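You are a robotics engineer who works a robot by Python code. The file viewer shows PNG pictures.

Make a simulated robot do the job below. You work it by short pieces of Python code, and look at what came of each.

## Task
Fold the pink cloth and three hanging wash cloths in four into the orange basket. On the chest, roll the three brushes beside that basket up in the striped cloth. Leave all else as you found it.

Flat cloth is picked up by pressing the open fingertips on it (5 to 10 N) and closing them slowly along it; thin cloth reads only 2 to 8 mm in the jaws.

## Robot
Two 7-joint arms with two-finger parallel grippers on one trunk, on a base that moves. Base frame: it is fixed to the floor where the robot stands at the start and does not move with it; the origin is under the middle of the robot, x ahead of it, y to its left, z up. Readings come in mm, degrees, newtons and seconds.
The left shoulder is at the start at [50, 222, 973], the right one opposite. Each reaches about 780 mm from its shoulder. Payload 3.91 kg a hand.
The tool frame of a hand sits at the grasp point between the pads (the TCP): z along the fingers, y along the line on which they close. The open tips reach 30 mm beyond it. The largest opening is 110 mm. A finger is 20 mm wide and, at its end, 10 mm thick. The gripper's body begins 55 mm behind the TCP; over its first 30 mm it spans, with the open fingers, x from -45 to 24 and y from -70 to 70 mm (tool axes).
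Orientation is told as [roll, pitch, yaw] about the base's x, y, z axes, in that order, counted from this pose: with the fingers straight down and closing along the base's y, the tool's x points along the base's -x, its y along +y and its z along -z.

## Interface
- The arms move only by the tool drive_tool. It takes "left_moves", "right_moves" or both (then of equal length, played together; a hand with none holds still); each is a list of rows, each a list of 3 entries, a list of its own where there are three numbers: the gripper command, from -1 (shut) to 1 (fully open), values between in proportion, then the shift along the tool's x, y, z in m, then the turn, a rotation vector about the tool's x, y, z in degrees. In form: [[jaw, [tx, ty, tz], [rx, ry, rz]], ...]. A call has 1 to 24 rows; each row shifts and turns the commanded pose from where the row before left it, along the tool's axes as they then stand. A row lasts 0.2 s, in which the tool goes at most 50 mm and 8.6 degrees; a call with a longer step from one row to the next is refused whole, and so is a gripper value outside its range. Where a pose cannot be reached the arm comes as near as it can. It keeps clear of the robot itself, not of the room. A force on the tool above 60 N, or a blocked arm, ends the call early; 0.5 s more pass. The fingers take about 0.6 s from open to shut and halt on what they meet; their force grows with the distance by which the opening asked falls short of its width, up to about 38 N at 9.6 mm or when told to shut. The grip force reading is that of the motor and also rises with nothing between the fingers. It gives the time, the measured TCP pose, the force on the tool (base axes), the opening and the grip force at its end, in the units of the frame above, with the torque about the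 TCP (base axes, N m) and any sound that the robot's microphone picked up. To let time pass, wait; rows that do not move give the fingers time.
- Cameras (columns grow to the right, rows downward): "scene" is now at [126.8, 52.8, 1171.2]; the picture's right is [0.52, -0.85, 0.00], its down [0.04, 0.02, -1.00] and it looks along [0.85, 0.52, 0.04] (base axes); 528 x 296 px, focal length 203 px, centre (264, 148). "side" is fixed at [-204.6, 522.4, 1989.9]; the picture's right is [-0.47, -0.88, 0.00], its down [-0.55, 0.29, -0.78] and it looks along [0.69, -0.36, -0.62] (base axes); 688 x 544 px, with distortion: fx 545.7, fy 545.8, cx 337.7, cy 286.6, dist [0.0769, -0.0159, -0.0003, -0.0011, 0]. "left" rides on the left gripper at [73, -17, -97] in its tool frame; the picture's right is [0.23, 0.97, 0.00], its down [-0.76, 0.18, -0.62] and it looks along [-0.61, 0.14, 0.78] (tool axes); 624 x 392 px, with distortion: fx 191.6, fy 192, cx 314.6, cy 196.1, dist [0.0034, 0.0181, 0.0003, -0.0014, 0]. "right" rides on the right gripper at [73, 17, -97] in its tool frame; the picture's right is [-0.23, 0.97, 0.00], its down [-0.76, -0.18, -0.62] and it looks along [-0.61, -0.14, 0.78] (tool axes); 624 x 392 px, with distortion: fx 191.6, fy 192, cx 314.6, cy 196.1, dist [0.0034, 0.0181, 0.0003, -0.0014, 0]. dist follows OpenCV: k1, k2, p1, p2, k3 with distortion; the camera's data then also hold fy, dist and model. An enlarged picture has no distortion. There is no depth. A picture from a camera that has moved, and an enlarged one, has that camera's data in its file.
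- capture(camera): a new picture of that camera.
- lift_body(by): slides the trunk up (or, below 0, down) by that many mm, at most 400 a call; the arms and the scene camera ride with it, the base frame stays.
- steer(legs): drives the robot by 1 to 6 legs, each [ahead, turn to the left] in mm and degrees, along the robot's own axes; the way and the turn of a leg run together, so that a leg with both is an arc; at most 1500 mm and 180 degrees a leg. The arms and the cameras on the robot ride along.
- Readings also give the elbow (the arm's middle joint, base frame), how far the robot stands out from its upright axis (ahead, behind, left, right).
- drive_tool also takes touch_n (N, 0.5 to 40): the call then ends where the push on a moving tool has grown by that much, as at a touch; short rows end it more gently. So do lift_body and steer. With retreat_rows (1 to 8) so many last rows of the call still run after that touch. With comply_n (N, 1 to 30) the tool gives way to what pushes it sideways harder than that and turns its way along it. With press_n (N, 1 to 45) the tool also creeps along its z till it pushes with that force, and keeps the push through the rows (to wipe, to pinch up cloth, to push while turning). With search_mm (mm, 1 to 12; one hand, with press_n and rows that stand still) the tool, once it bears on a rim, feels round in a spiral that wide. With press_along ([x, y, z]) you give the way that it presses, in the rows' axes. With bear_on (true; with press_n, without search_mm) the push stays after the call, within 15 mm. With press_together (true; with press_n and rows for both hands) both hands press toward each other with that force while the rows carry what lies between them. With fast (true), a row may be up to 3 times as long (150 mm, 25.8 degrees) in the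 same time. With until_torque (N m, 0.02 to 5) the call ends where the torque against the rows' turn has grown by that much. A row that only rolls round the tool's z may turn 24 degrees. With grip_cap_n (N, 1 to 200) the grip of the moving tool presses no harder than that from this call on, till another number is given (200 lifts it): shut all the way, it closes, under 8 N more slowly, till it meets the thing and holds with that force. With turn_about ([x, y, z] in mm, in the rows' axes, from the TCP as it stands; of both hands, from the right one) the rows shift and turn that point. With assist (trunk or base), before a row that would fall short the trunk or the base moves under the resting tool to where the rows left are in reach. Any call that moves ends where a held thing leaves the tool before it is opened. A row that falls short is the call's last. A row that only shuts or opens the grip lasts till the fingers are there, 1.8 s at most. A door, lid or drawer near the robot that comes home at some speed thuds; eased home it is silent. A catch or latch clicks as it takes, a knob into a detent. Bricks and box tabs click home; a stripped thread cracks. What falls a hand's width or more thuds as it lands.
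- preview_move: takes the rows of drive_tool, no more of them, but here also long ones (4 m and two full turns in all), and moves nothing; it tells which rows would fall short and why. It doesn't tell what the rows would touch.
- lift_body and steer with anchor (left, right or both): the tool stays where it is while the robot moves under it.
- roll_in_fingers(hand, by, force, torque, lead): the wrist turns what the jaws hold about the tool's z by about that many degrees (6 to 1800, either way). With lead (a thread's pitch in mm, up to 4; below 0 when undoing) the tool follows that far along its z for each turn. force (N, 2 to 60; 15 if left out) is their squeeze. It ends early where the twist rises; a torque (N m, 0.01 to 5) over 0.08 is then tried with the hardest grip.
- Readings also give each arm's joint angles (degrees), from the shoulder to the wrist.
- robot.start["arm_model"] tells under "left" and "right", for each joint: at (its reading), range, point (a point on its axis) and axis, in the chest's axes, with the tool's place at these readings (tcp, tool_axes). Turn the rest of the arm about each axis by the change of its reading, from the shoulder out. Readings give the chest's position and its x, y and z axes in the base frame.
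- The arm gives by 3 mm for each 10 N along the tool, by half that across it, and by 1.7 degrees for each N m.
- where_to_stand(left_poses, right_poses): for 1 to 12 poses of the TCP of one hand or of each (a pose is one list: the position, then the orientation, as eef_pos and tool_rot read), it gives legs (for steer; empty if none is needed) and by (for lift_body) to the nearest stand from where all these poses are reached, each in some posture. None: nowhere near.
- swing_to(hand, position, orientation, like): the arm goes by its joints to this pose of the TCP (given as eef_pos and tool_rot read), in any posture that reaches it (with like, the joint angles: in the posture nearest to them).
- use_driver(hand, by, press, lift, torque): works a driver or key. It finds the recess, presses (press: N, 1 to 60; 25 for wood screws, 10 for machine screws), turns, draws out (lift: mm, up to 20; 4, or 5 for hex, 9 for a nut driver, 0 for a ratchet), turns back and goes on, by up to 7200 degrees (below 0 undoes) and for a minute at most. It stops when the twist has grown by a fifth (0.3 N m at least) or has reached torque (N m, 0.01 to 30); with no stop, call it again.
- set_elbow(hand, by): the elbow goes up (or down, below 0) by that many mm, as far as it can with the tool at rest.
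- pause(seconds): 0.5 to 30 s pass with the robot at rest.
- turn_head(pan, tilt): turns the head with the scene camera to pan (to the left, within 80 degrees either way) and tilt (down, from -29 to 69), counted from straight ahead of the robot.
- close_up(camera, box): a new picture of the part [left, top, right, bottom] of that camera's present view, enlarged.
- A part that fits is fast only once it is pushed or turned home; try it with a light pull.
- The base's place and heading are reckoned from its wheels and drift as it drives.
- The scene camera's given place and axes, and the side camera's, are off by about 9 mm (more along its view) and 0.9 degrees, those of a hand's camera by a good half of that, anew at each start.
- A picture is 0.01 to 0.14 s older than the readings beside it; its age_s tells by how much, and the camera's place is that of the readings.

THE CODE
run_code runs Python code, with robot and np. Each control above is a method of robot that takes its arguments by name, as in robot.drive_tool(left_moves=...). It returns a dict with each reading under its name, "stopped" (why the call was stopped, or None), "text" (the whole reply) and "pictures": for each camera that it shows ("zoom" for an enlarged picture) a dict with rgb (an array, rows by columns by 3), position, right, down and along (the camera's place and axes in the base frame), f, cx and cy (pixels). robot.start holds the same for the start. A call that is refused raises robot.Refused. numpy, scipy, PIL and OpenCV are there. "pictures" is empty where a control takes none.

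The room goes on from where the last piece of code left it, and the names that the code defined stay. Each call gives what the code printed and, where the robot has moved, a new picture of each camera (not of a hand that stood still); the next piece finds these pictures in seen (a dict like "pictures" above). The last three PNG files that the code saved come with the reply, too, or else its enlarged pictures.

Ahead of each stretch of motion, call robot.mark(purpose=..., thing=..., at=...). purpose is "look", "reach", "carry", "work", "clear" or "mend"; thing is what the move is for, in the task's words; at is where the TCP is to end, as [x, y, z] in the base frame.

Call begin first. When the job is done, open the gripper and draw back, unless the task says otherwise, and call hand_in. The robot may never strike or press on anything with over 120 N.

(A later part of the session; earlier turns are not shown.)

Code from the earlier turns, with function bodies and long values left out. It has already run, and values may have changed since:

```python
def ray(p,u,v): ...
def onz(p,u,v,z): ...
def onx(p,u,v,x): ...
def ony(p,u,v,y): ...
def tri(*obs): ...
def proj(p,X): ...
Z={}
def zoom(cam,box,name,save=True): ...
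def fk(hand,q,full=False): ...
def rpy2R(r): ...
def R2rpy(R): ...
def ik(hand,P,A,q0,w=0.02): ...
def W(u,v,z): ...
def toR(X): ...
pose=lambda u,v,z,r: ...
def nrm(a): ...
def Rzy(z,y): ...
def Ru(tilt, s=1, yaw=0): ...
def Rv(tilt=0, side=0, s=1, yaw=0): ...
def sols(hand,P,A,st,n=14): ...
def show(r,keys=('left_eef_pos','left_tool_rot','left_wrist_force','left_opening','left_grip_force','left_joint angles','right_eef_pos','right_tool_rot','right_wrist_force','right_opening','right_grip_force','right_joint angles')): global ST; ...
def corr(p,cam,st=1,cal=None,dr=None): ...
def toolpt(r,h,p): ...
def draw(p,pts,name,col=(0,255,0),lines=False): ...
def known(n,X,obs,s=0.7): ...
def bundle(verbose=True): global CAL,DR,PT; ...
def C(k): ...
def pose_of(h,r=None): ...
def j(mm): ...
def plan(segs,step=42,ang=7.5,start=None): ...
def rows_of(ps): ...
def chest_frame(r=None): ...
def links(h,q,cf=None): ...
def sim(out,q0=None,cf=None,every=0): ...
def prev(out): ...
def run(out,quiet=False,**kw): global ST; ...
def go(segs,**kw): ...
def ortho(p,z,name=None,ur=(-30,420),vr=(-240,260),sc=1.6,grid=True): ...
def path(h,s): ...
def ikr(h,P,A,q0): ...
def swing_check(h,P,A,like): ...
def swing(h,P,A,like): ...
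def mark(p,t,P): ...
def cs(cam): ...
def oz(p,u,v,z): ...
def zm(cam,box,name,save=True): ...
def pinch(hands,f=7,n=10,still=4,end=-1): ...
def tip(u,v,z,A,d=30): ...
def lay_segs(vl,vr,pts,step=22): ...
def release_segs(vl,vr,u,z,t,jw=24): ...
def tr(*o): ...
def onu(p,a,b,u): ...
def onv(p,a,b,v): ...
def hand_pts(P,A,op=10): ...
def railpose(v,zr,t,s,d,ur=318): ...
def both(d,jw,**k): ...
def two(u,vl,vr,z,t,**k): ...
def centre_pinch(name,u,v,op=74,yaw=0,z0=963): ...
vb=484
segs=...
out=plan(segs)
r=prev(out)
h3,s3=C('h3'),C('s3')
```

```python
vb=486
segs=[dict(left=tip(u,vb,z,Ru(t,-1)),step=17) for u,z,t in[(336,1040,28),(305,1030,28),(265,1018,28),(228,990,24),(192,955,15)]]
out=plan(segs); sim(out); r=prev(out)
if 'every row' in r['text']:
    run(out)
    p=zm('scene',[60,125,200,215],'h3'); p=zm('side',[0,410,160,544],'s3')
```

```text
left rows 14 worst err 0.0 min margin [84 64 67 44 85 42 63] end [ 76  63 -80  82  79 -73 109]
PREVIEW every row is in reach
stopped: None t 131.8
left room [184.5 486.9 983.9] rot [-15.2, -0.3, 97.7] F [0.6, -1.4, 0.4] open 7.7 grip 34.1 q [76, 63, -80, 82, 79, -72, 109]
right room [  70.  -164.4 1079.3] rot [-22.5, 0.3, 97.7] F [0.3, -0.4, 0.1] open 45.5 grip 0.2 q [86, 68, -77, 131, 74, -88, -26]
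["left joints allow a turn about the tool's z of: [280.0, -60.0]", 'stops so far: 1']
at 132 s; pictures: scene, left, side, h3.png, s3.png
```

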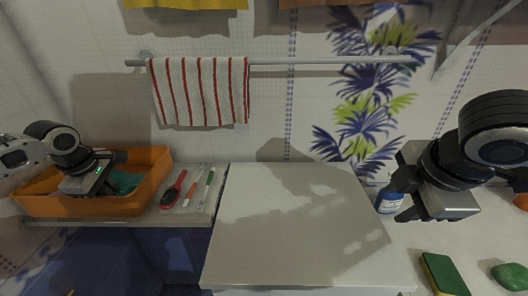

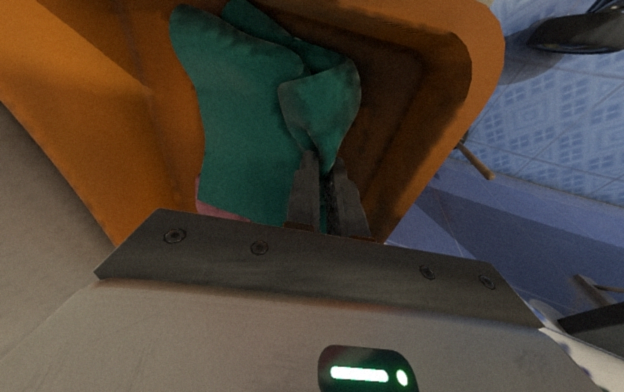

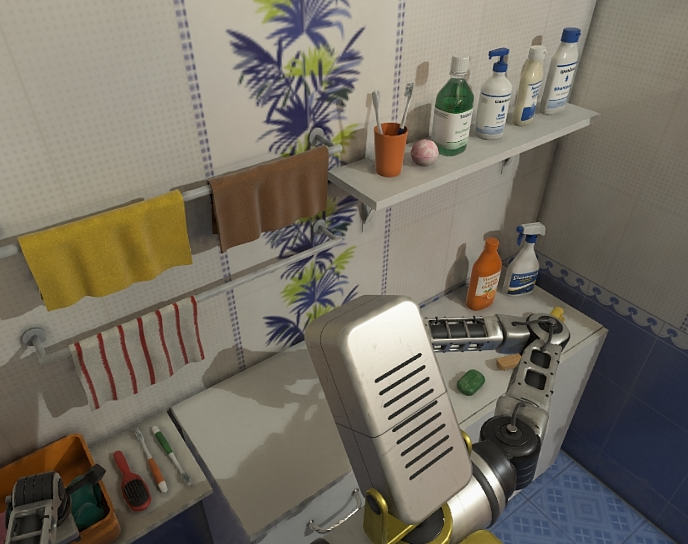

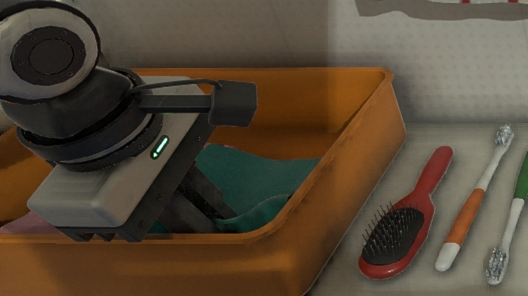

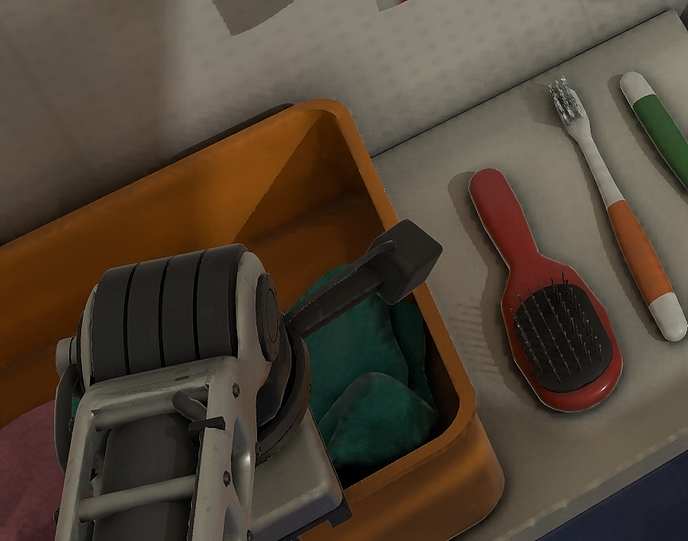

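```python
mark('clear','teal wash cloth',(175,470,1120))
segs=[dict(left=(None,None,j(24)),n=2),dict(left=tip(183,vb,1005,Ru(15,-1)),step=18),dict(left=((180,500,1110),Ru(15,-1),j(50)))]
out=plan(segs); run(out)
p=zm('scene',[50,140,180,215],'h3'); p=zm('side',[0,450,120,544],'s3'); p=zm('left',[170,0,450,200],'l3')
```

```text
stopped: None t 139.0
left room [ 179.8  500.5 1109.9] rot [-14.9, 0.2, 97.7] F [-1.1, -2.4, -1.3] open 49.7 grip 0.0 q [89, 63, -75, 80, 83, -90, 105]
right room [  70.  -164.3 1079.2] rot [-22.5, 0.3, 97.7] F [0.4, -0.5, 0.2] open 45.5 grip 0.1 q [86, 68, -77, 131, 74, -88, -26]
["left joints allow a turn about the tool's z of: [270.0, -60.0]", 'stops so far: 1']
at 139 s; pictures: scene, left, side, h3.png, s3.png, l3.png
```

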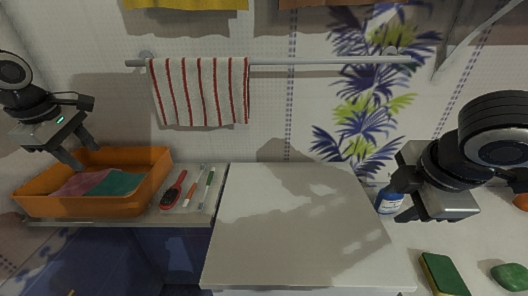

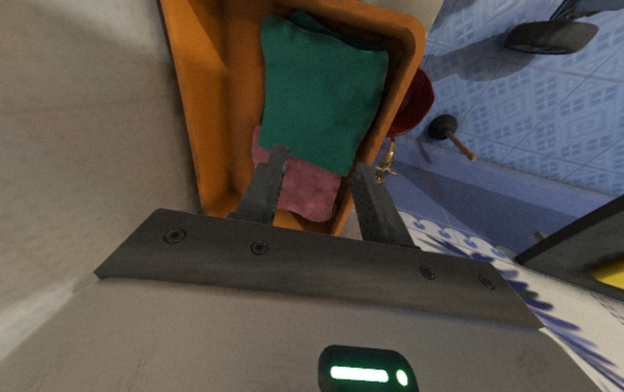

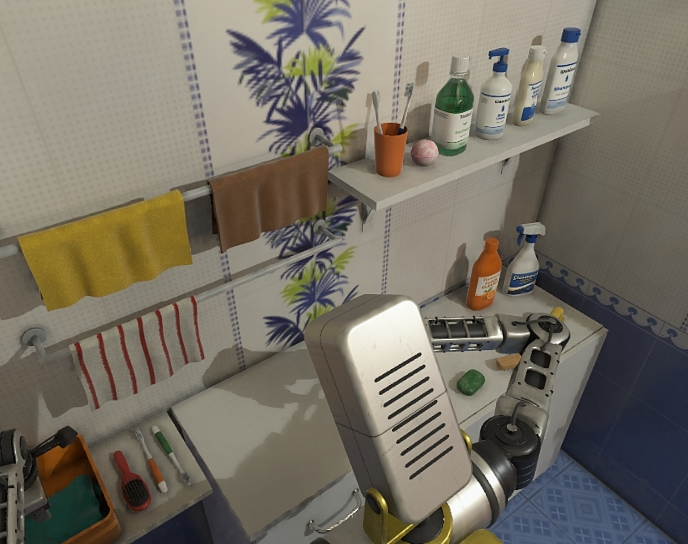

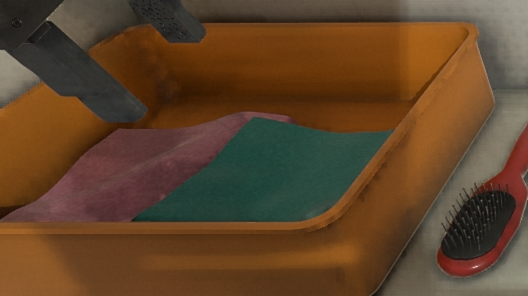

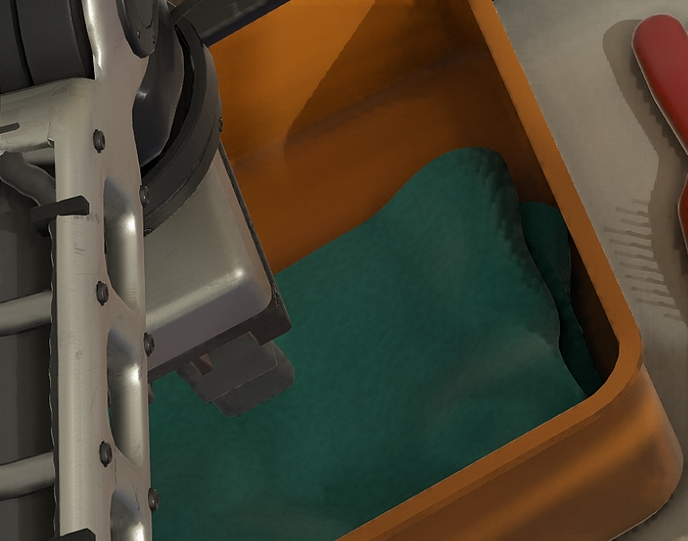

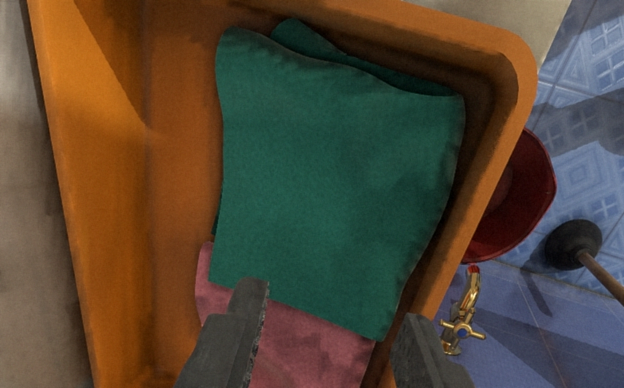

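```python
vl,vr,zr=28,-186,1499; tl,trr=78,64
mark('reach','brown wash cloth',railpose(vl,zr,tl,1,10)[0])
segs=[dict(left=((150,290,1290),Rv(48),j(50)),right=((150,-175,1300),Ru(45,-1))),
      dict(left=(*railpose(vl,zr+3,tl,1,-42),j(39)),right=(*railpose(vr,zr+3,trr,-1,-42),j(39)))]
out=plan(segs,ang=8.4); sim(out,every=4); r=prev(out)
o2=plan(segs+[both(10,j(30))]); sim(o2)
if 'every row' in r['text'] and len(out['left'])<=26:
    run(out)
    p=zm('left',[150,40,480,250],'l3'); p=zm('right',[150,40,480,250],'r3'); p=zm('side',[190,125,370,265],'s3')
```

```text
left 0 [ 177.  483. 1125.] [ 91  64 -75  86  81 -90 103] 0.0 elbow [-145.  557. 1228.]
left 4 [ 167.  413. 1185.] [ 97  62 -74 102  75 -93  90] 0.0 elbow [-138.  551. 1246.]
left 8 [ 157.  343. 1245.] [104  57 -73 111  72 -93  73] 0.0 elbow [-121.  537. 1270.]
left 12 [ 158.  268. 1309.] [112  46 -74 110  70 -93  52] 0.0 elbow [ -91.  502. 1307.]
left 16 [ 191.  181. 1385.] [122  26 -80  94  63 -93  28] 0.0 elbow [ -60.  414. 1371.]
left 20 [ 223.   94. 1460.] [130   8 -85  72  59 -83  -3] 0.0 elbow [ -61.  324. 1412.]
left rows 24 worst err 0.0 min margin [37 16 60 31 83 21 69] end [133  -7 -87  46  59 -71 -33]
right 0 [  77. -165. 1098.] [ 88  67 -76 130  75 -89 -27] 0.0 elbow [-139. -413. 1220.]
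right 4 [ 103. -169. 1171.] [ 95  65 -71 126  77 -93 -30] 0.0 elbow [-130. -407. 1240.]
right 8 [ 130. -172. 1245.] [102  61 -68 118  77 -95 -35] 0.0 elbow [-117. -397. 1262.]
right 12 [ 159. -176. 1319.] [109  56 -67 108  75 -95 -41] 0.0 elbow [-103. -381. 1288.]
right 16 [ 193. -180. 1397.] [116  48 -67  93  72 -94 -49] 0.0 elbow [ -86. -354. 1320.]
right 20 [ 227. -183. 1475.] [122  39 -67  74  68 -90 -59] 0.0 elbow [ -74. -318. 1357.]
right rows 24 worst err 0.0 min margin [ 43  53  71  14  86  20 104] end [127  30 -67  55  65 -84 -68]
PREVIEW every row is in reach
left rows 28 worst err 0.0 min margin [37  7 60 24 83 21 69] end [128 -16 -87  26  60 -62 -42]
right rows 28 worst err 0.0 min margin [ 42  50  71  13  86  20 101] end [124  27 -68  48  64 -78 -71]
stopped: None t 144.3
left room [ 245.6   27.3 1517.2] rot [78.2, 0.1, -82.6] F [0.1, -2.9, 0.8] open 40.7 grip 0.1 q [132, -6, -85, 48, 58, -72, -33]
right room [ 256.  -187.9 1532.7] rot [-63.5, -0.3, 97.6] F [-0.4, -1.4, 2.1] open 39.5 grip 0.0 q [126, 29, -64, 54, 63, -86, -69]
["left joints allow a turn about the tool's z of: [140.0, -230.0]", "right joints allow a turn about the tool's z of: [250.0, -100.0]", 'stops so far: 1']
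  !! right off target by [ 2.7 -1.9 -0.9]
at 144 s; pictures: scene, right, left, side, l3.png, r3.png, s3.png
```

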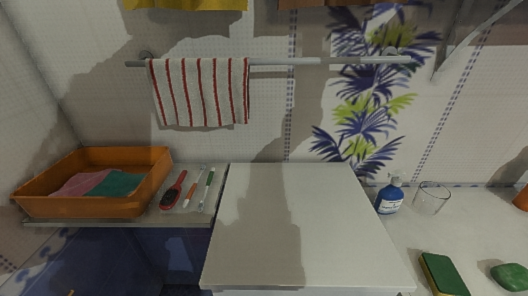

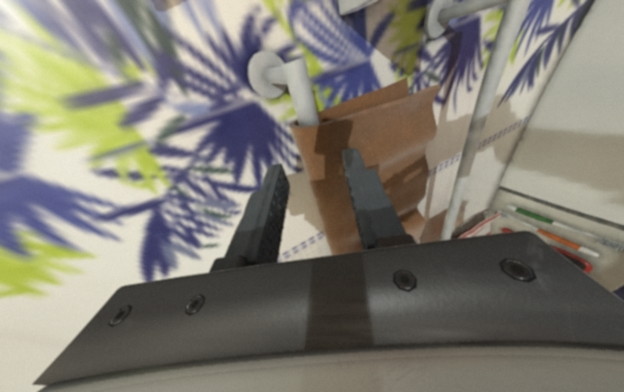

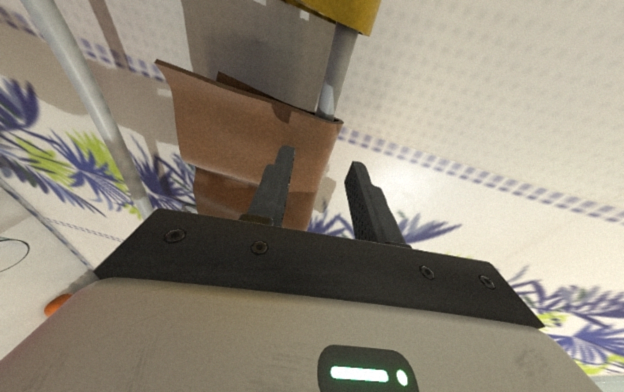

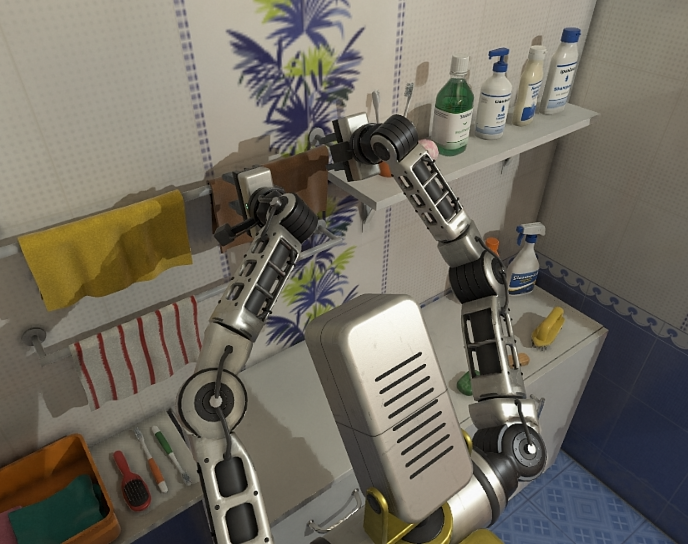

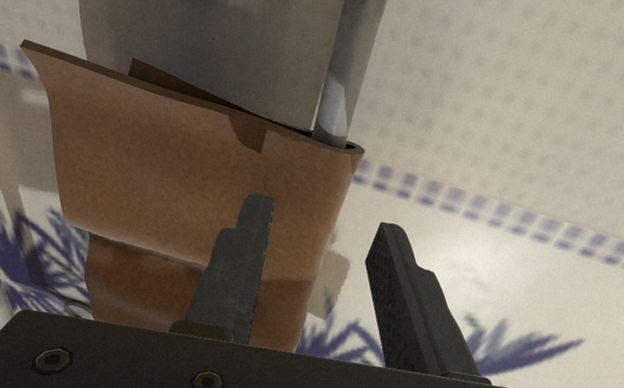

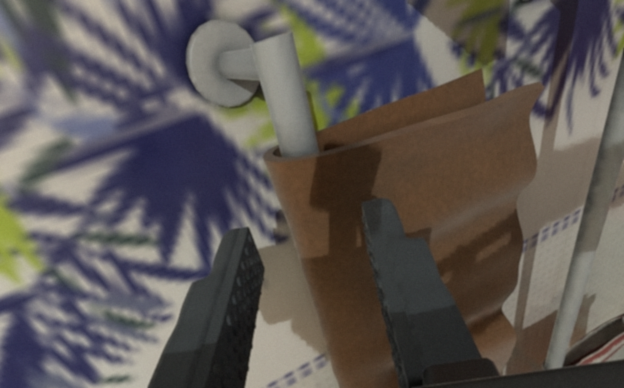

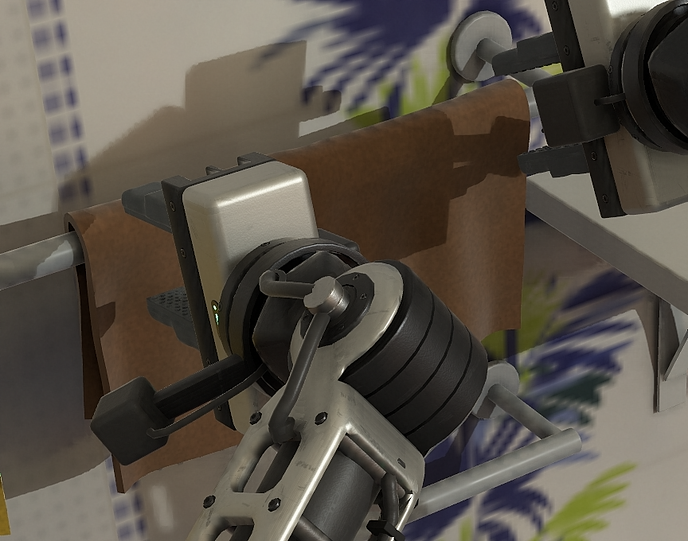

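```python
l3,r3,s3=C('l3'),C('r3'),C('s3'); hb0=corr(Z['hb'],'scene',0)
print('front BL',tr((l3,21,44),(s3,120,492)),'back BL',tr((l3,133,58),(s3,85,418)))
print('top L',tr((l3,364,150),(s3,69,213)),'rail',onu(l3,315,132,317),onu(l3,347,138,317))
print('front BR',tr((r3,542,84),(s3,519,329),(hb0,443,152)),'back BR',tr((r3,481,70),(hb0,448,152)))
print('top R',tr((r3,265,155),(s3,512,76)),'rail',onu(r3,277,140,318.5),onu(r3,315,135,318.5), 'rail end',tr((r3,274,37),(C('sc'),602,66)))
```

```text
front BL (array([ 308.3,   50.9, 1361.9]), [0.6, 0.6]) back BL (array([ 341.7,   51. , 1391.2]), [0.8, 0.8])
top L (array([ 320.4,   48.3, 1517.5]), [0.7, 0.7]) rail [ 317.    49.6 1494.4] [ 317.    51.2 1508.9]
front BR (array([ 304.1, -198.4, 1375. ]), [0.6, 0.6, 0.9]) back BR (array([ 333.1, -207. , 1384.5]), [0.7, 0.7])
top R (array([ 323.8, -210.2, 1515.7]), [1.1, 1.1]) rail [ 318.5 -215.1 1509.3] [ 318.5 -211.3 1492.4] rail end (array([ 316.4, -248.2, 1500.5]), [0.1, 0.1])
at 144 s; pictures: none, as the robot has not moved
```

```python
vl,vr,zr0=28,-188,1501
zr=zr0+4.5; s1_=both(-12,j(39),step=16); s2_=both(10,j(39),n=3)
zr=zr0; s3_=both(10,j(31),n=1)
out=plan([s1_,s2_,s3_]); r=prev(out); assert 'every row' in r['text']
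run(out)
r=go([dict(left=(None,None,-1),right=(None,None,-1),n=4,snap=True)],grip_cap_n=13)
p=zm('left',[150,40,480,250],'l3'); p=zm('right',[150,40,480,250],'r3')
```

```text
PREVIEW every row is in reach
stopped: None t 146.2
left room [ 299.2   29.1 1505.5] rot [77.7, -0.1, -82.1] F [0.6, -1.0, 1.3] open 30.8 grip 0.1 q [128, -17, -84, 23, 58, -62, -44]
right room [ 300.  -186.5 1509.1] rot [-64.1, 0.2, 97.6] F [0.4, -1.1, 1.4] open 30.6 grip 0.1 q [122, 26, -64, 48, 61, -79, -72]
["left joints allow a turn about the tool's z of: [130.0, -220.0]", "right joints allow a turn about the tool's z of: [250.0, -100.0]", 'stops so far: 1']
stopped: None t 148.9
left room [ 299.2   28.9 1504.6] rot [77.3, 0.0, -82.0] F [-1.6, -0.5, 0.0] open 21.8 grip 10.9 q [128, -17, -84, 22, 58, -62, -45]
right room [ 300.3 -186.8 1510. ] rot [-64.5, 0.2, 97.5] F [-0.1, -0.9, 4.5] open 21.6 grip 11.1 q [122, 26, -64, 48, 61, -78, -71]
["left joints allow a turn about the tool's z of: [130.0, -220.0]", "right joints allow a turn about the tool's z of: [250.0, -100.0]", 'stops so far: 1']
at 149 s; pictures: scene, right, left, side, l3.png, r3.png
```

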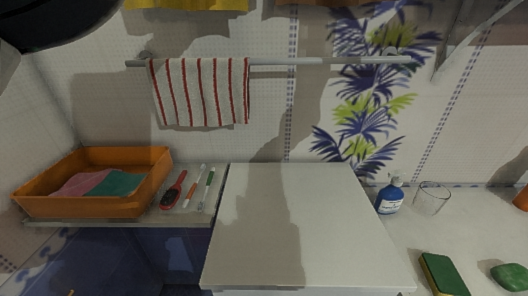

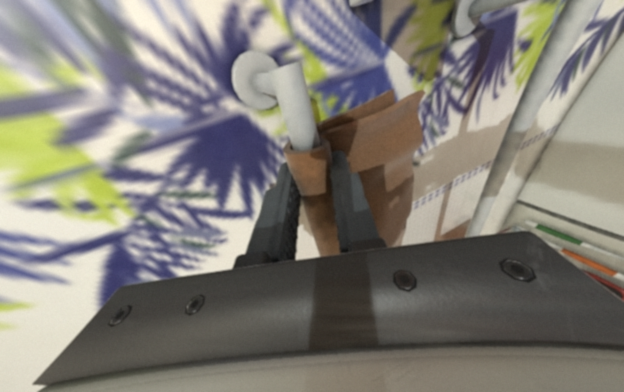

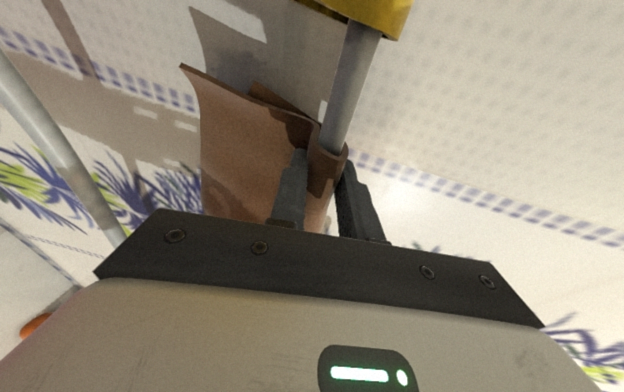

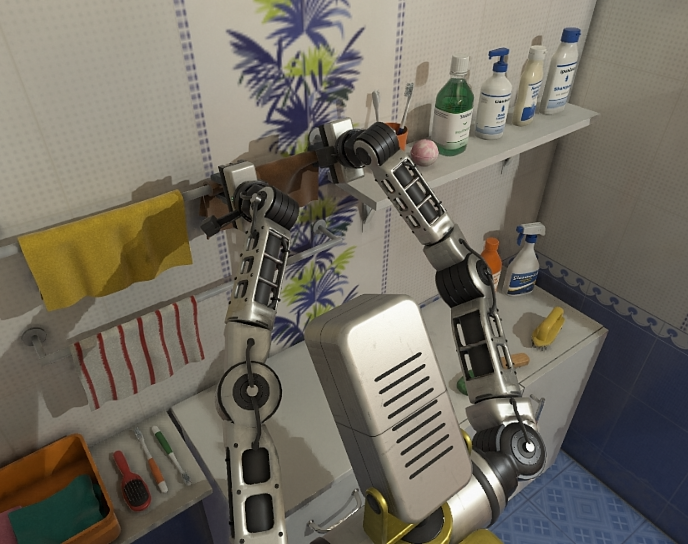

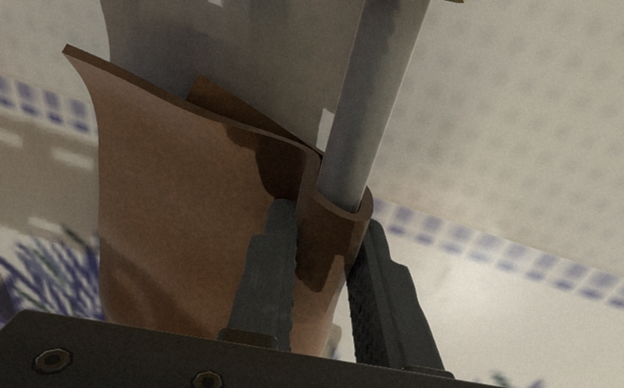

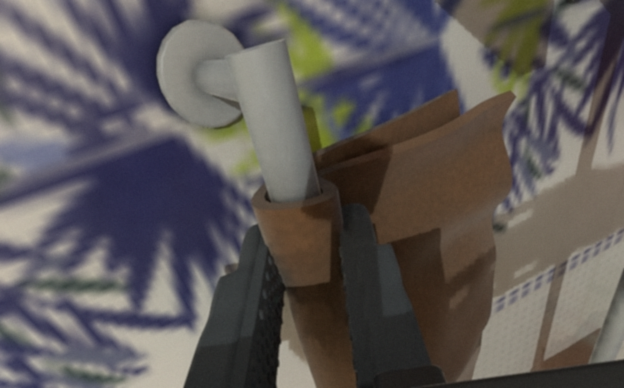

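```python
l3,r3=C('l3'),C('r3')
print('backL',onv(l3,200,76,51),onu(l3,200,76,342),'frontL',onv(l3,63,48,51),'backR',onv(r3,457,89,-207),onu(r3,457,89,338),'frontR',onv(r3,514,92,-199))
```

```text
backL [ 411.    51.  1405.4] [ 342.    65.3 1439. ] frontL [ 379.7   51.  1350.2] backR [ 364.2 -207.  1394.3] [ 338.  -215.2 1418.8] frontR [ 354.1 -199.  1368.6]
at 149 s; pictures: none, as the robot has not moved
```

```python
mark('work','brown wash cloth',railpose(vl,zr,tl,1,-18)[0])
r=go([both(-18,-1,n=10)])
assert 3<r['left_opening']<10 and 3<r['right_opening']<10
mark('carry','brown wash cloth',(233,124,1112))
segs=[two(250,28,-188,1522,64,step=20),two(185,36,-180,1500,56,step=24),two(190,80,-137,1300,40,step=42),two(215,108,-110,1170,30,step=40),two(245,124,-95,1085,22,step=28)]
out=plan(segs); sim(out); r=prev(out)
if 'every row' in r['text']:
    run(out)
    p=zm('scene',[190,110,430,270],'h3'); p=zm('left',[200,40,440,230],'l3'); p=zm('right',[200,40,440,230],'r3')
```

```text
stopped: None t 151.4
left room [ 269.5   28.  1512.7] rot [78.7, -0.4, -82.5] F [-1.2, -1.2, 1.3] open 5.9 grip 18.6 q [130, -9, -84, 41, 56, -68, -36]
right room [ 274.3 -188.6 1522.6] rot [-63.4, 0.2, 98.1] F [0.2, -0.6, 0.5] open 15.1 grip 10.5 q [124, 28, -63, 51, 62, -83, -71]
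["left joints allow a turn about the tool's z of: [140.0, -220.0]", "right joints allow a turn about the tool's z of: [250.0, -100.0]", 'stops so far: 1']
Traceback (most recent call last):
  File "code53", line 4, in <module>
    assert 3<r['left_opening']<10 and 3<r['right_opening']<10
           ^^^^^^^^^^^^^^^^^^^^^^^^^^^^^^^^^^^^^^^^^^^^^^^^^^
AssertionError
at 152 s; pictures: scene, right, left, side
```

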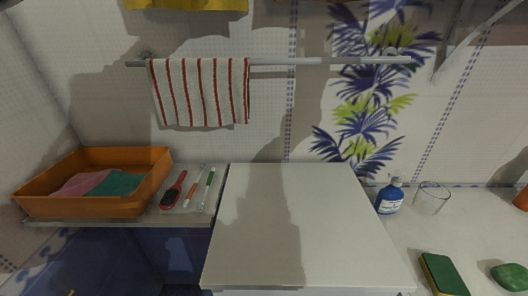

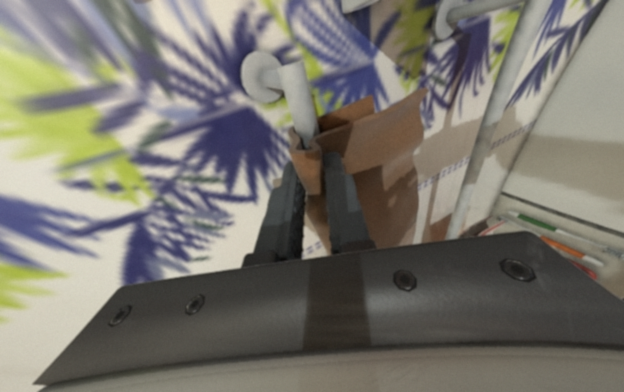

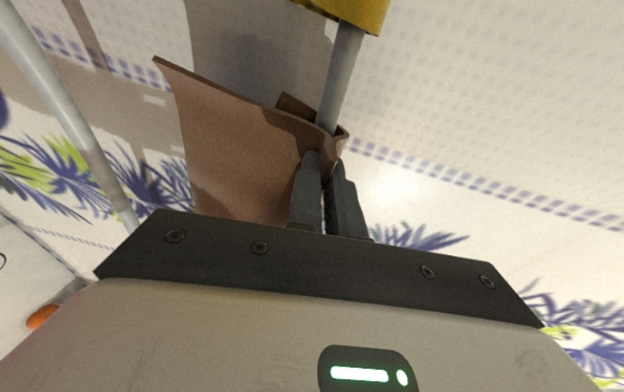

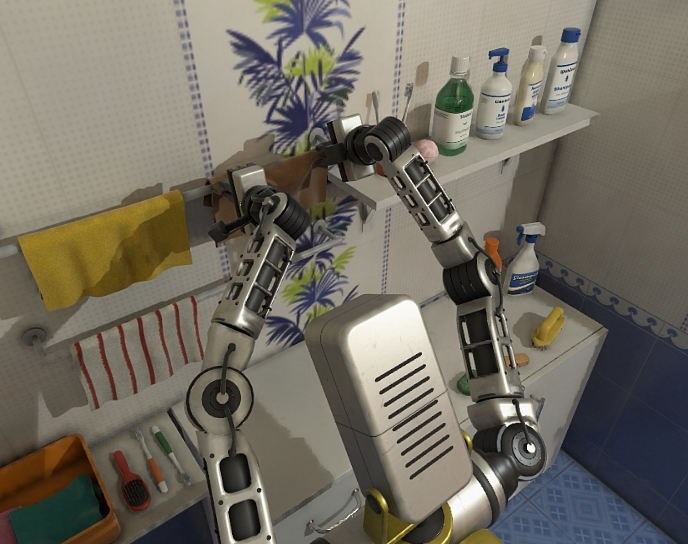

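```python
p=zm('right',[250,100,400,220],'r3'); p=zm('left',[250,100,400,220],'l3'); p=zm('side',[290,115,380,195],'s3')
```

```text
at 154 s; pictures: r3.png, l3.png, s3.png
```

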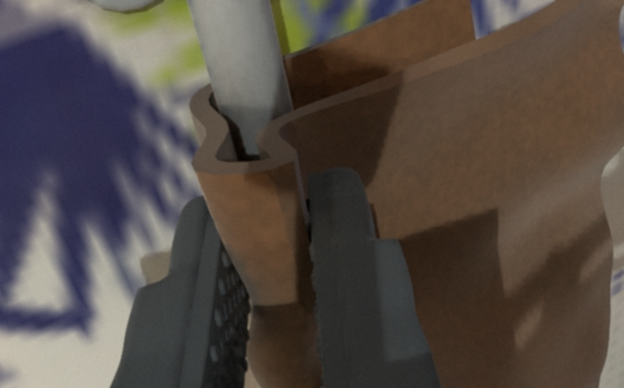

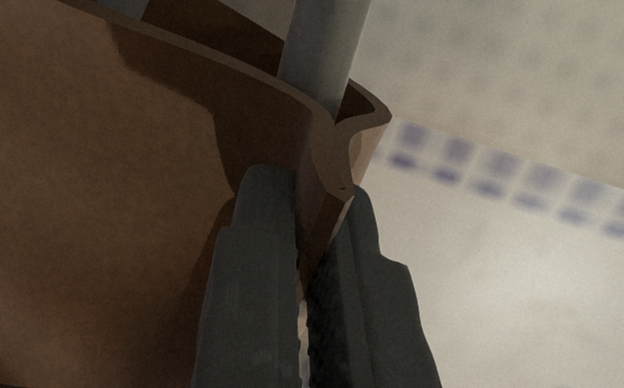

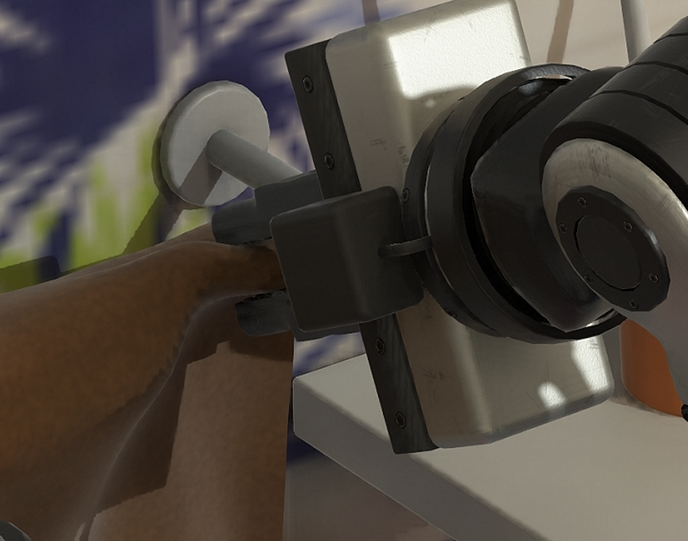

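```python
mark('carry','brown wash cloth',(233,124,1112))
r=go([dict(left=(None,None,-1),right=(None,None,-1),n=2),both(-32,-1,n=2)],grip_cap_n=200)
p=zm('right',[250,80,440,220],'r3')
```

```text
stopped: None t 155.7
left room [ 258.4   27.8 1512.4] rot [78.0, 0.2, -82.2] F [0.9, -2.2, 0.6] open 5.1 grip 37.8 q [132, -8, -87, 44, 58, -70, -34]
right room [ 262.7 -188.  1527.2] rot [-64.4, -0.2, 97.6] F [0.3, -0.7, 0.5] open 5.7 grip 27.9 q [125, 30, -65, 55, 63, -84, -68]
["left joints allow a turn about the tool's z of: [140.0, -220.0]", "right joints allow a turn about the tool's z of: [250.0, -100.0]", 'stops so far: 1']
at 156 s; pictures: scene, right, left, side, r3.png
```

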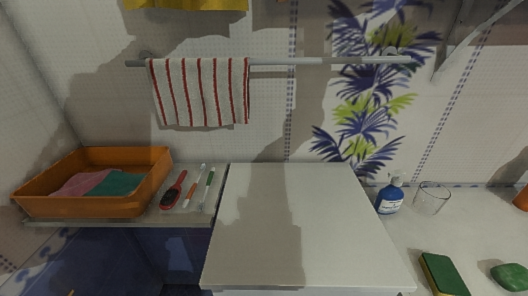

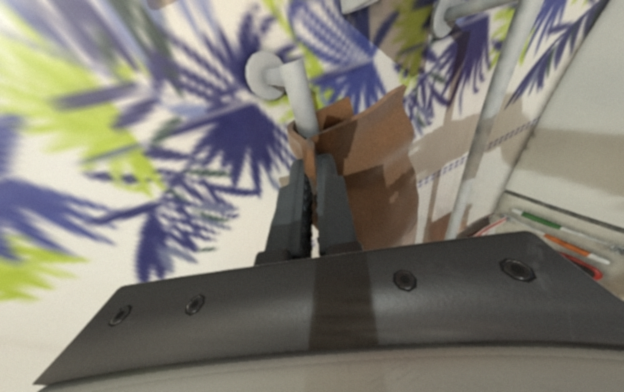

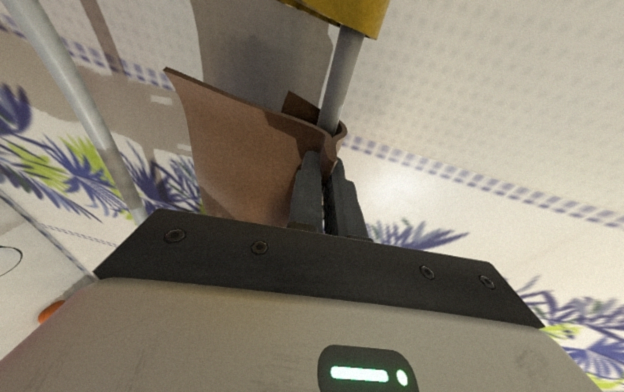

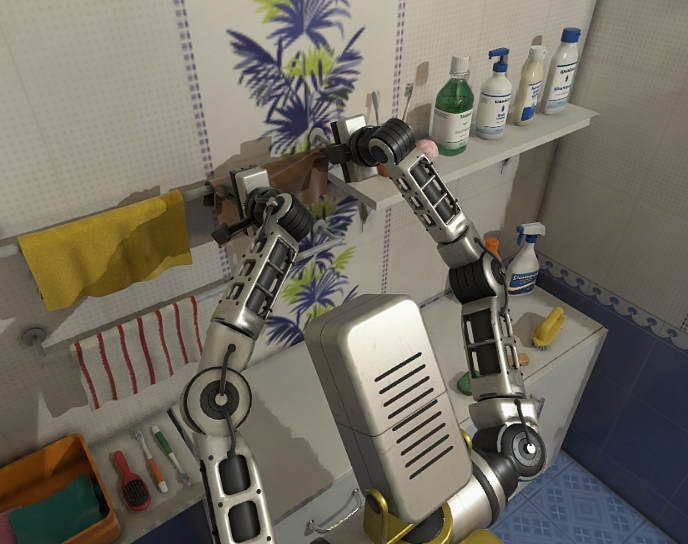

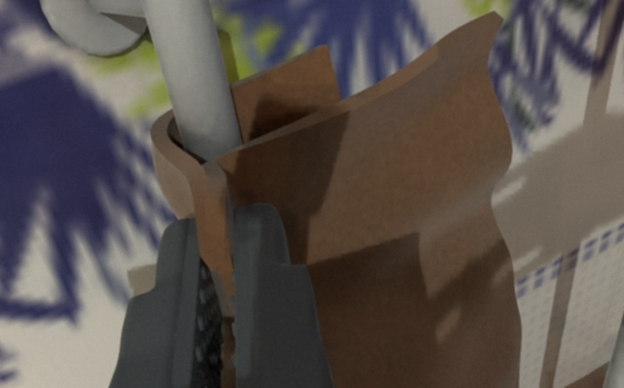

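```python
segs=[two(245,28,-188,1520,64,step=22),two(185,36,-180,1495,56,step=26),two(190,80,-137,1300,40,step=42),two(215,108,-110,1170,30,step=40),two(245,124,-95,1085,22,step=28)]
out=plan(segs); sim(out); r=prev(out)
if 'every row' in r['text']:
    run(out)
    p=zm('scene',[190,110,430,270],'h3'); p=zm('left',[200,40,440,230],'l3'); p=zm('right',[200,40,440,230],'r3')
```

```text
left rows 19 worst err 0.0 min margin [ 31   5  56  19  84  19 120] end [ 99  15 -91  76  79 -83 -30]
right rows 19 worst err 0.0 min margin [ 41  55  66  43  86  12 106] end [ 93  37 -81  88  75 -87 -39]
PREVIEW every row is in reach
stopped: None t 162.1
left room [ 232.5  125.3 1113.4] rot [22.1, -0.1, -82.4] F [0.3, -2.3, 0.2] open 5.1 grip 38.1 q [97, 16, -88, 76, 77, -84, -30]
right room [ 232.3  -94.3 1112.9] rot [-21.8, 0.1, 97.6] F [0.6, -1.4, 2.1] open 5.5 grip 26.6 q [89, 36, -76, 88, 72, -90, -39]
["left joints allow a turn about the tool's z of: [140.0, -230.0]", "right joints allow a turn about the tool's z of: [230.0, -130.0]", 'stops so far: 1']
at 164 s; pictures: scene, right, left, side, h3.png, l3.png, r3.png
```

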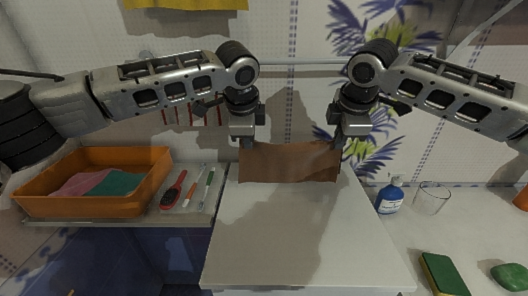

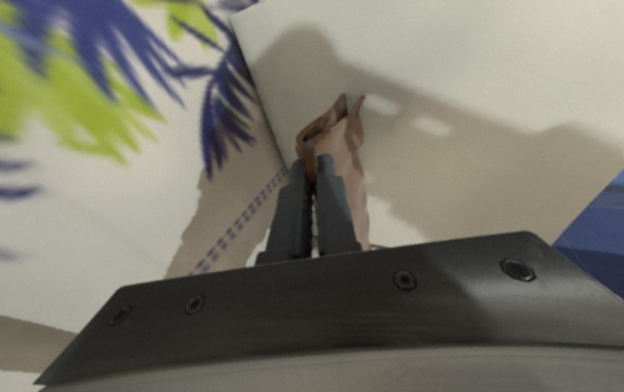

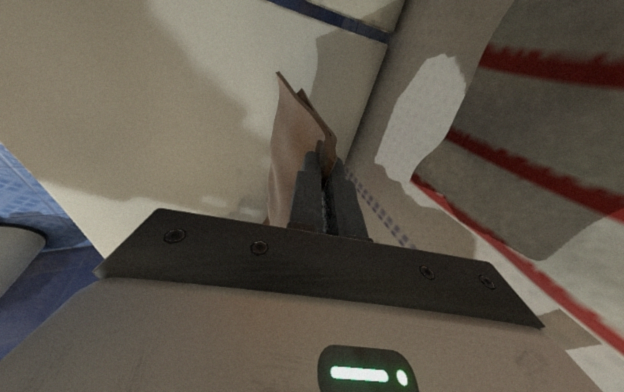

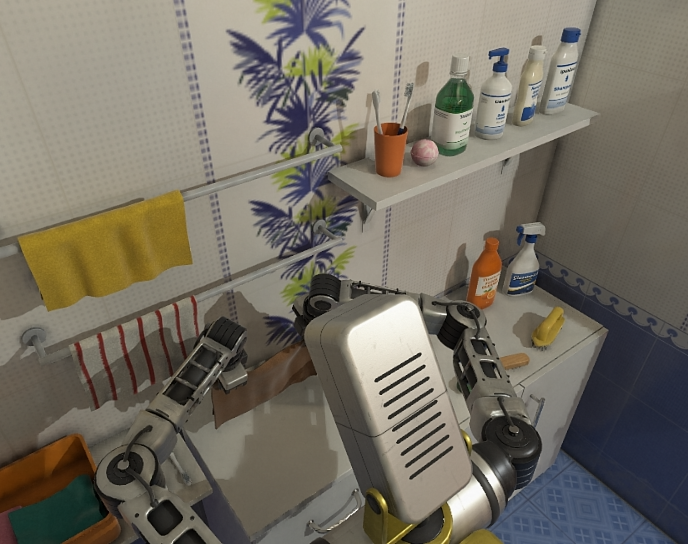

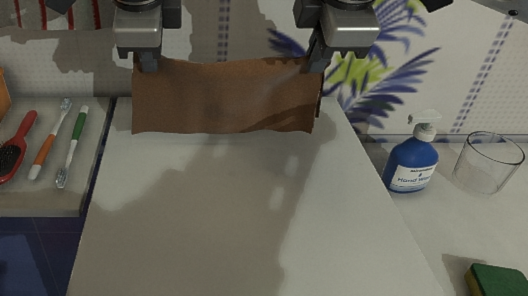

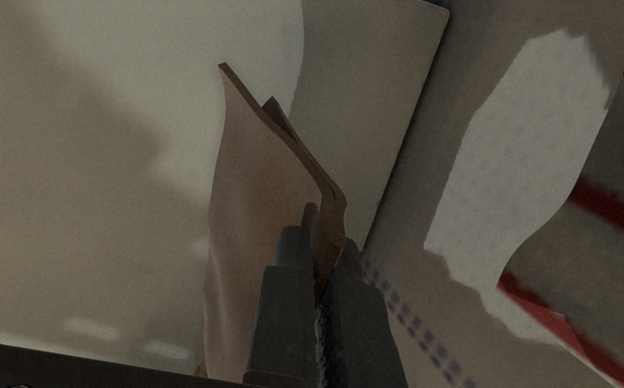

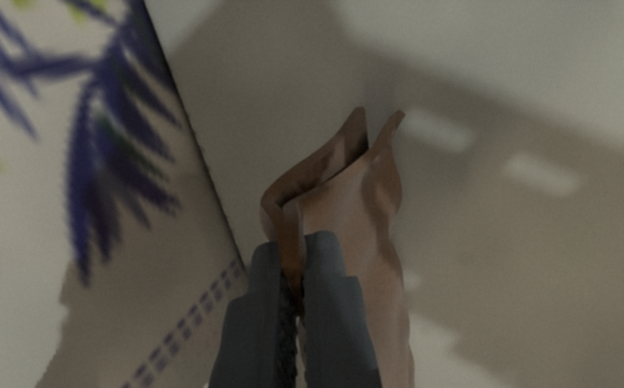

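```python
h3,l3,r3=C('h3'),C('l3'),C('r3')
print(tr((h3,132,132),(l3,220,65)),tr((h3,311,133),(r3,403,112)),tr((h3,319,117),(r3,361,107)),onv(l3,273,97,157))
mark('work','brown wash cloth',(85,125,960))
vl,vr=127,-95
segs=[two(u,vl,vr,z,t,step=22) for u,z,t in[(232,1045,24),(195,1017,30),(158,987,37),(128,958,42),(105,940,45)]]
out=plan(segs); r=prev(out); assert 'every row' in r['text']
run(out)
p=zm('left',[240,60,440,200],'l3'); p=zm('right',[200,70,400,210],'r3')
mark('clear','brown wash cloth',(80,100,1040))
segs=release_segs(vl,vr,105,940,45)+[dict(left=((75,125,1040),Ru(15,1,yaw=15),j(50)),right=((70,-150,1090),Ru(22,-1),j(40)))]
out=plan(segs); r=prev(out); run(out)
p=zm('scene',[190,150,430,290],'h3',False); ortho(p,930,'o1')
```

```text
(array([232.8, 158.9, 972.6]), [0.4, 0.4]) (array([ 229.3, -108.7,  974.3]), [1.7, 1.7]) (array([ 242.8, -119.4,  994.6]), [0.4, 0.4]) [ 247.9  157.  1010. ]
PREVIEW every row is in reach
stopped: None t 167.6
left room [ 82.8 127.6 961.4] rot [44.7, 0.1, -82.3] F [0.2, -1.6, 1.0] open 4.9 grip 38.1 q [82, 23, -109, 122, 28, -88, 18]
right room [ 84.  -94.8 961.5] rot [-44.9, -0.2, 97.9] F [0.3, -0.8, 2.1] open 5.5 grip 26.9 q [64, 55, -92, 134, 17, -80, -1]
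["left joints allow a turn about the tool's z of: [230.0, -230.0]", "right joints allow a turn about the tool's z of: [250.0, -210.0]", 'stops so far: 1']
PREVIEW every row is in reach
stopped: None t 175.2
left room [  75.   124.6 1040.6] rot [15.1, -0.2, -67.3] F [-1.0, 0.0, -0.2] open 50.2 grip 0.0 q [87, 23, -86, 111, 74, -96, 11]
right room [  69.3 -149.4 1090.4] rot [-22.3, 0.1, 97.7] F [-0.4, 0.1, 0.2] open 40.4 grip 0.1 q [85, 64, -74, 131, 75, -91, -24]
["left joints allow a turn about the tool's z of: [180.0, -170.0]", "right joints allow a turn about the tool's z of: [200.0, -150.0]", 'stops so far: 1']
at 175 s; pictures: scene, right, left, side, l3.png, r3.png, o1.png
```

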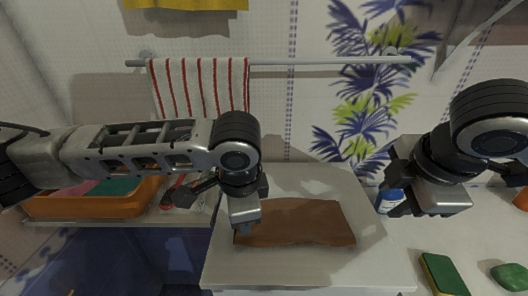

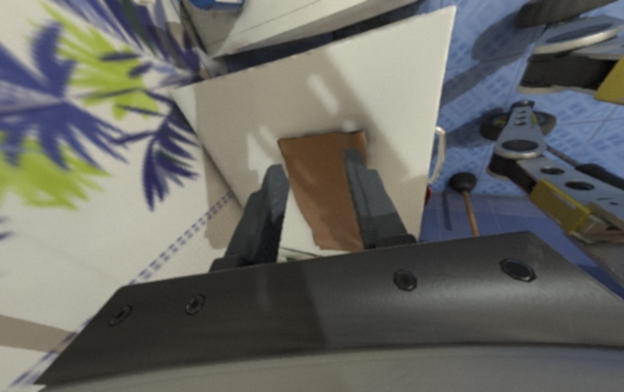

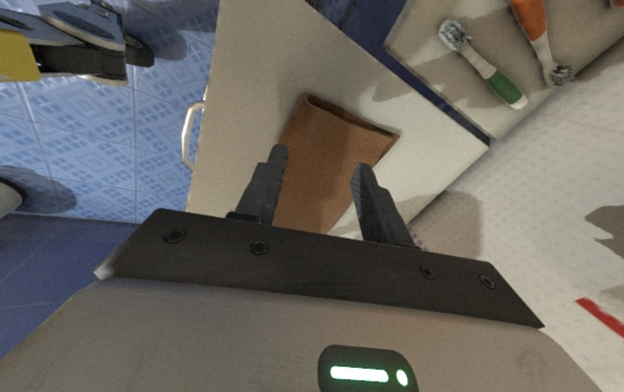

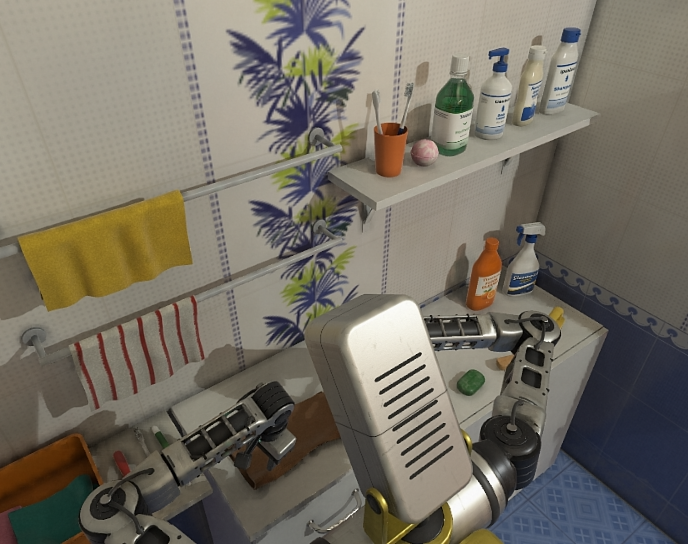

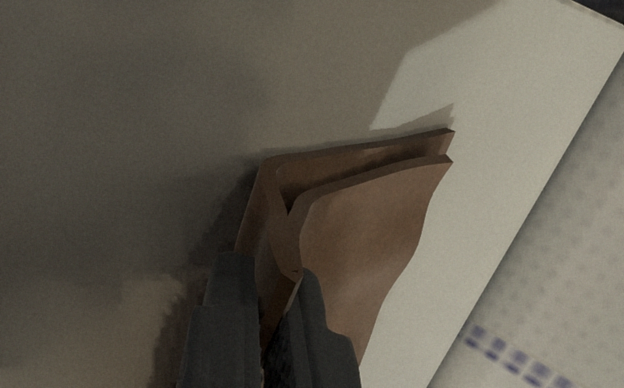

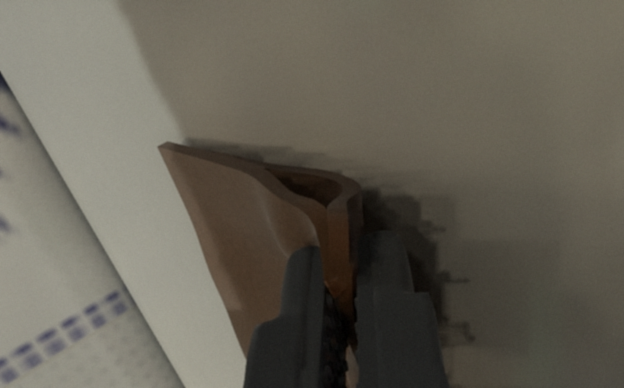

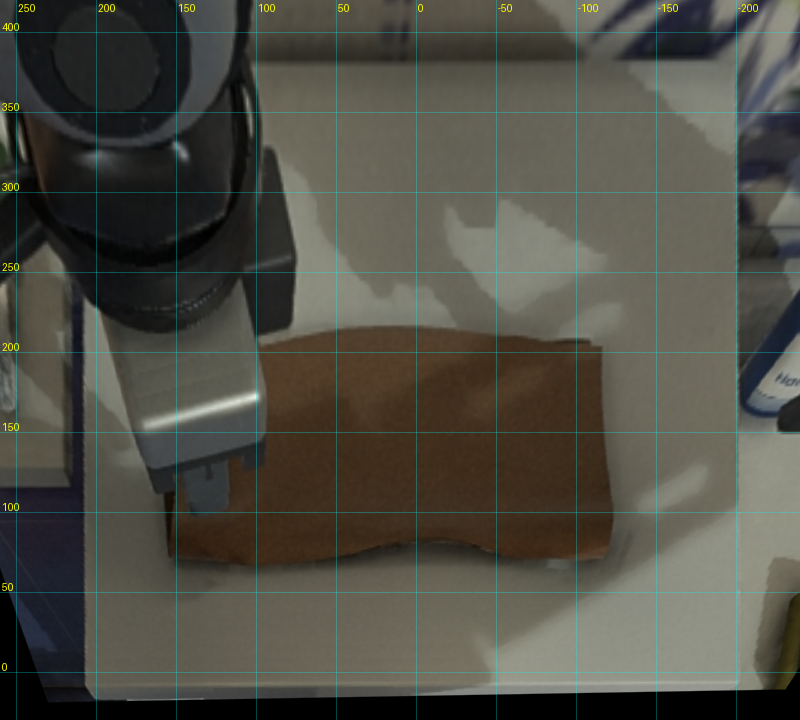

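```python
r=centre_pinch('brown wash cloth',143,19)
p=zm('scene',[190,150,430,290],'h4')
assert r['left_opening']>8
vb=626
mark('carry','brown wash cloth',(190,vb,1000))
segs=[dict(left=((143,19,1095),),step=28),dict(left=((160,150,1160),Rv(5,yaw=30))),dict(left=((185,420,1170),Ru(20,-1,yaw=-15))),dict(left=tip(255,vb-20,1125,Ru(32,-1))),dict(left=tip(312,vb,1080,Ru(38,-1)),step=28)]
out=plan(segs); sim(out); r=prev(out)
if 'every row' in r['text']:
    run(out)
    p=zm('scene',[10,110,190,220],'h3'); p=zm('left',[230,20,500,260],'l3')
```

```text
PREVIEW every row is in reach
["left joints allow a turn about the tool's z of: [230.0, -110.0]", 'stops so far: 1']
stopped: None t 187.6
left room [143.2  18.8 957.1] rot [-0.1, 0.2, 7.5] F [-1.3, -0.1, 7.8] open 8.5 grip 28.9 q [76, -2, -83, 64, 74, -90, 64]
right room [  68.9 -149.5 1090.2] rot [-22.4, 0.1, 97.7] F [-0.1, -0.3, -0.1] open 40.4 grip 0.0 q [85, 64, -74, 131, 75, -91, -24]
['chest axes: [[0.9877, 0.1566, 0.0006], [-0.1566, 0.9877, 0.0], [-0.0006, -0.0001, 1.0]]', 'head pan, tilt: [0.0, 32.9]', 'stops so far: 1']
left rows 25 worst err 0.0 min margin [74 20 66 32 76  7 70] end [ 86  50 -66  34  84 -63  69]
PREVIEW every row is in reach
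stopped: None t 194.2
left room [ 290.6  626.  1102.8] rot [-38.2, -0.3, 97.8] F [1.2, -1.3, 0.3] open 7.9 grip 27.2 q [86, 51, -70, 37, 86, -62, 70]
right room [  69.1 -149.4 1090. ] rot [-22.4, 0.2, 97.7] F [1.4, 0.3, 0.7] open 40.4 grip 0.0 q [86, 64, -75, 131, 75, -91, -24]
["left joints allow a turn about the tool's z of: [240.0, -100.0]", 'stops so far: 1']
  !! left off target by [-2.9  0.  -0.8]
at 195 s; pictures: scene, left, side, h4.png, h3.png, l3.png
```

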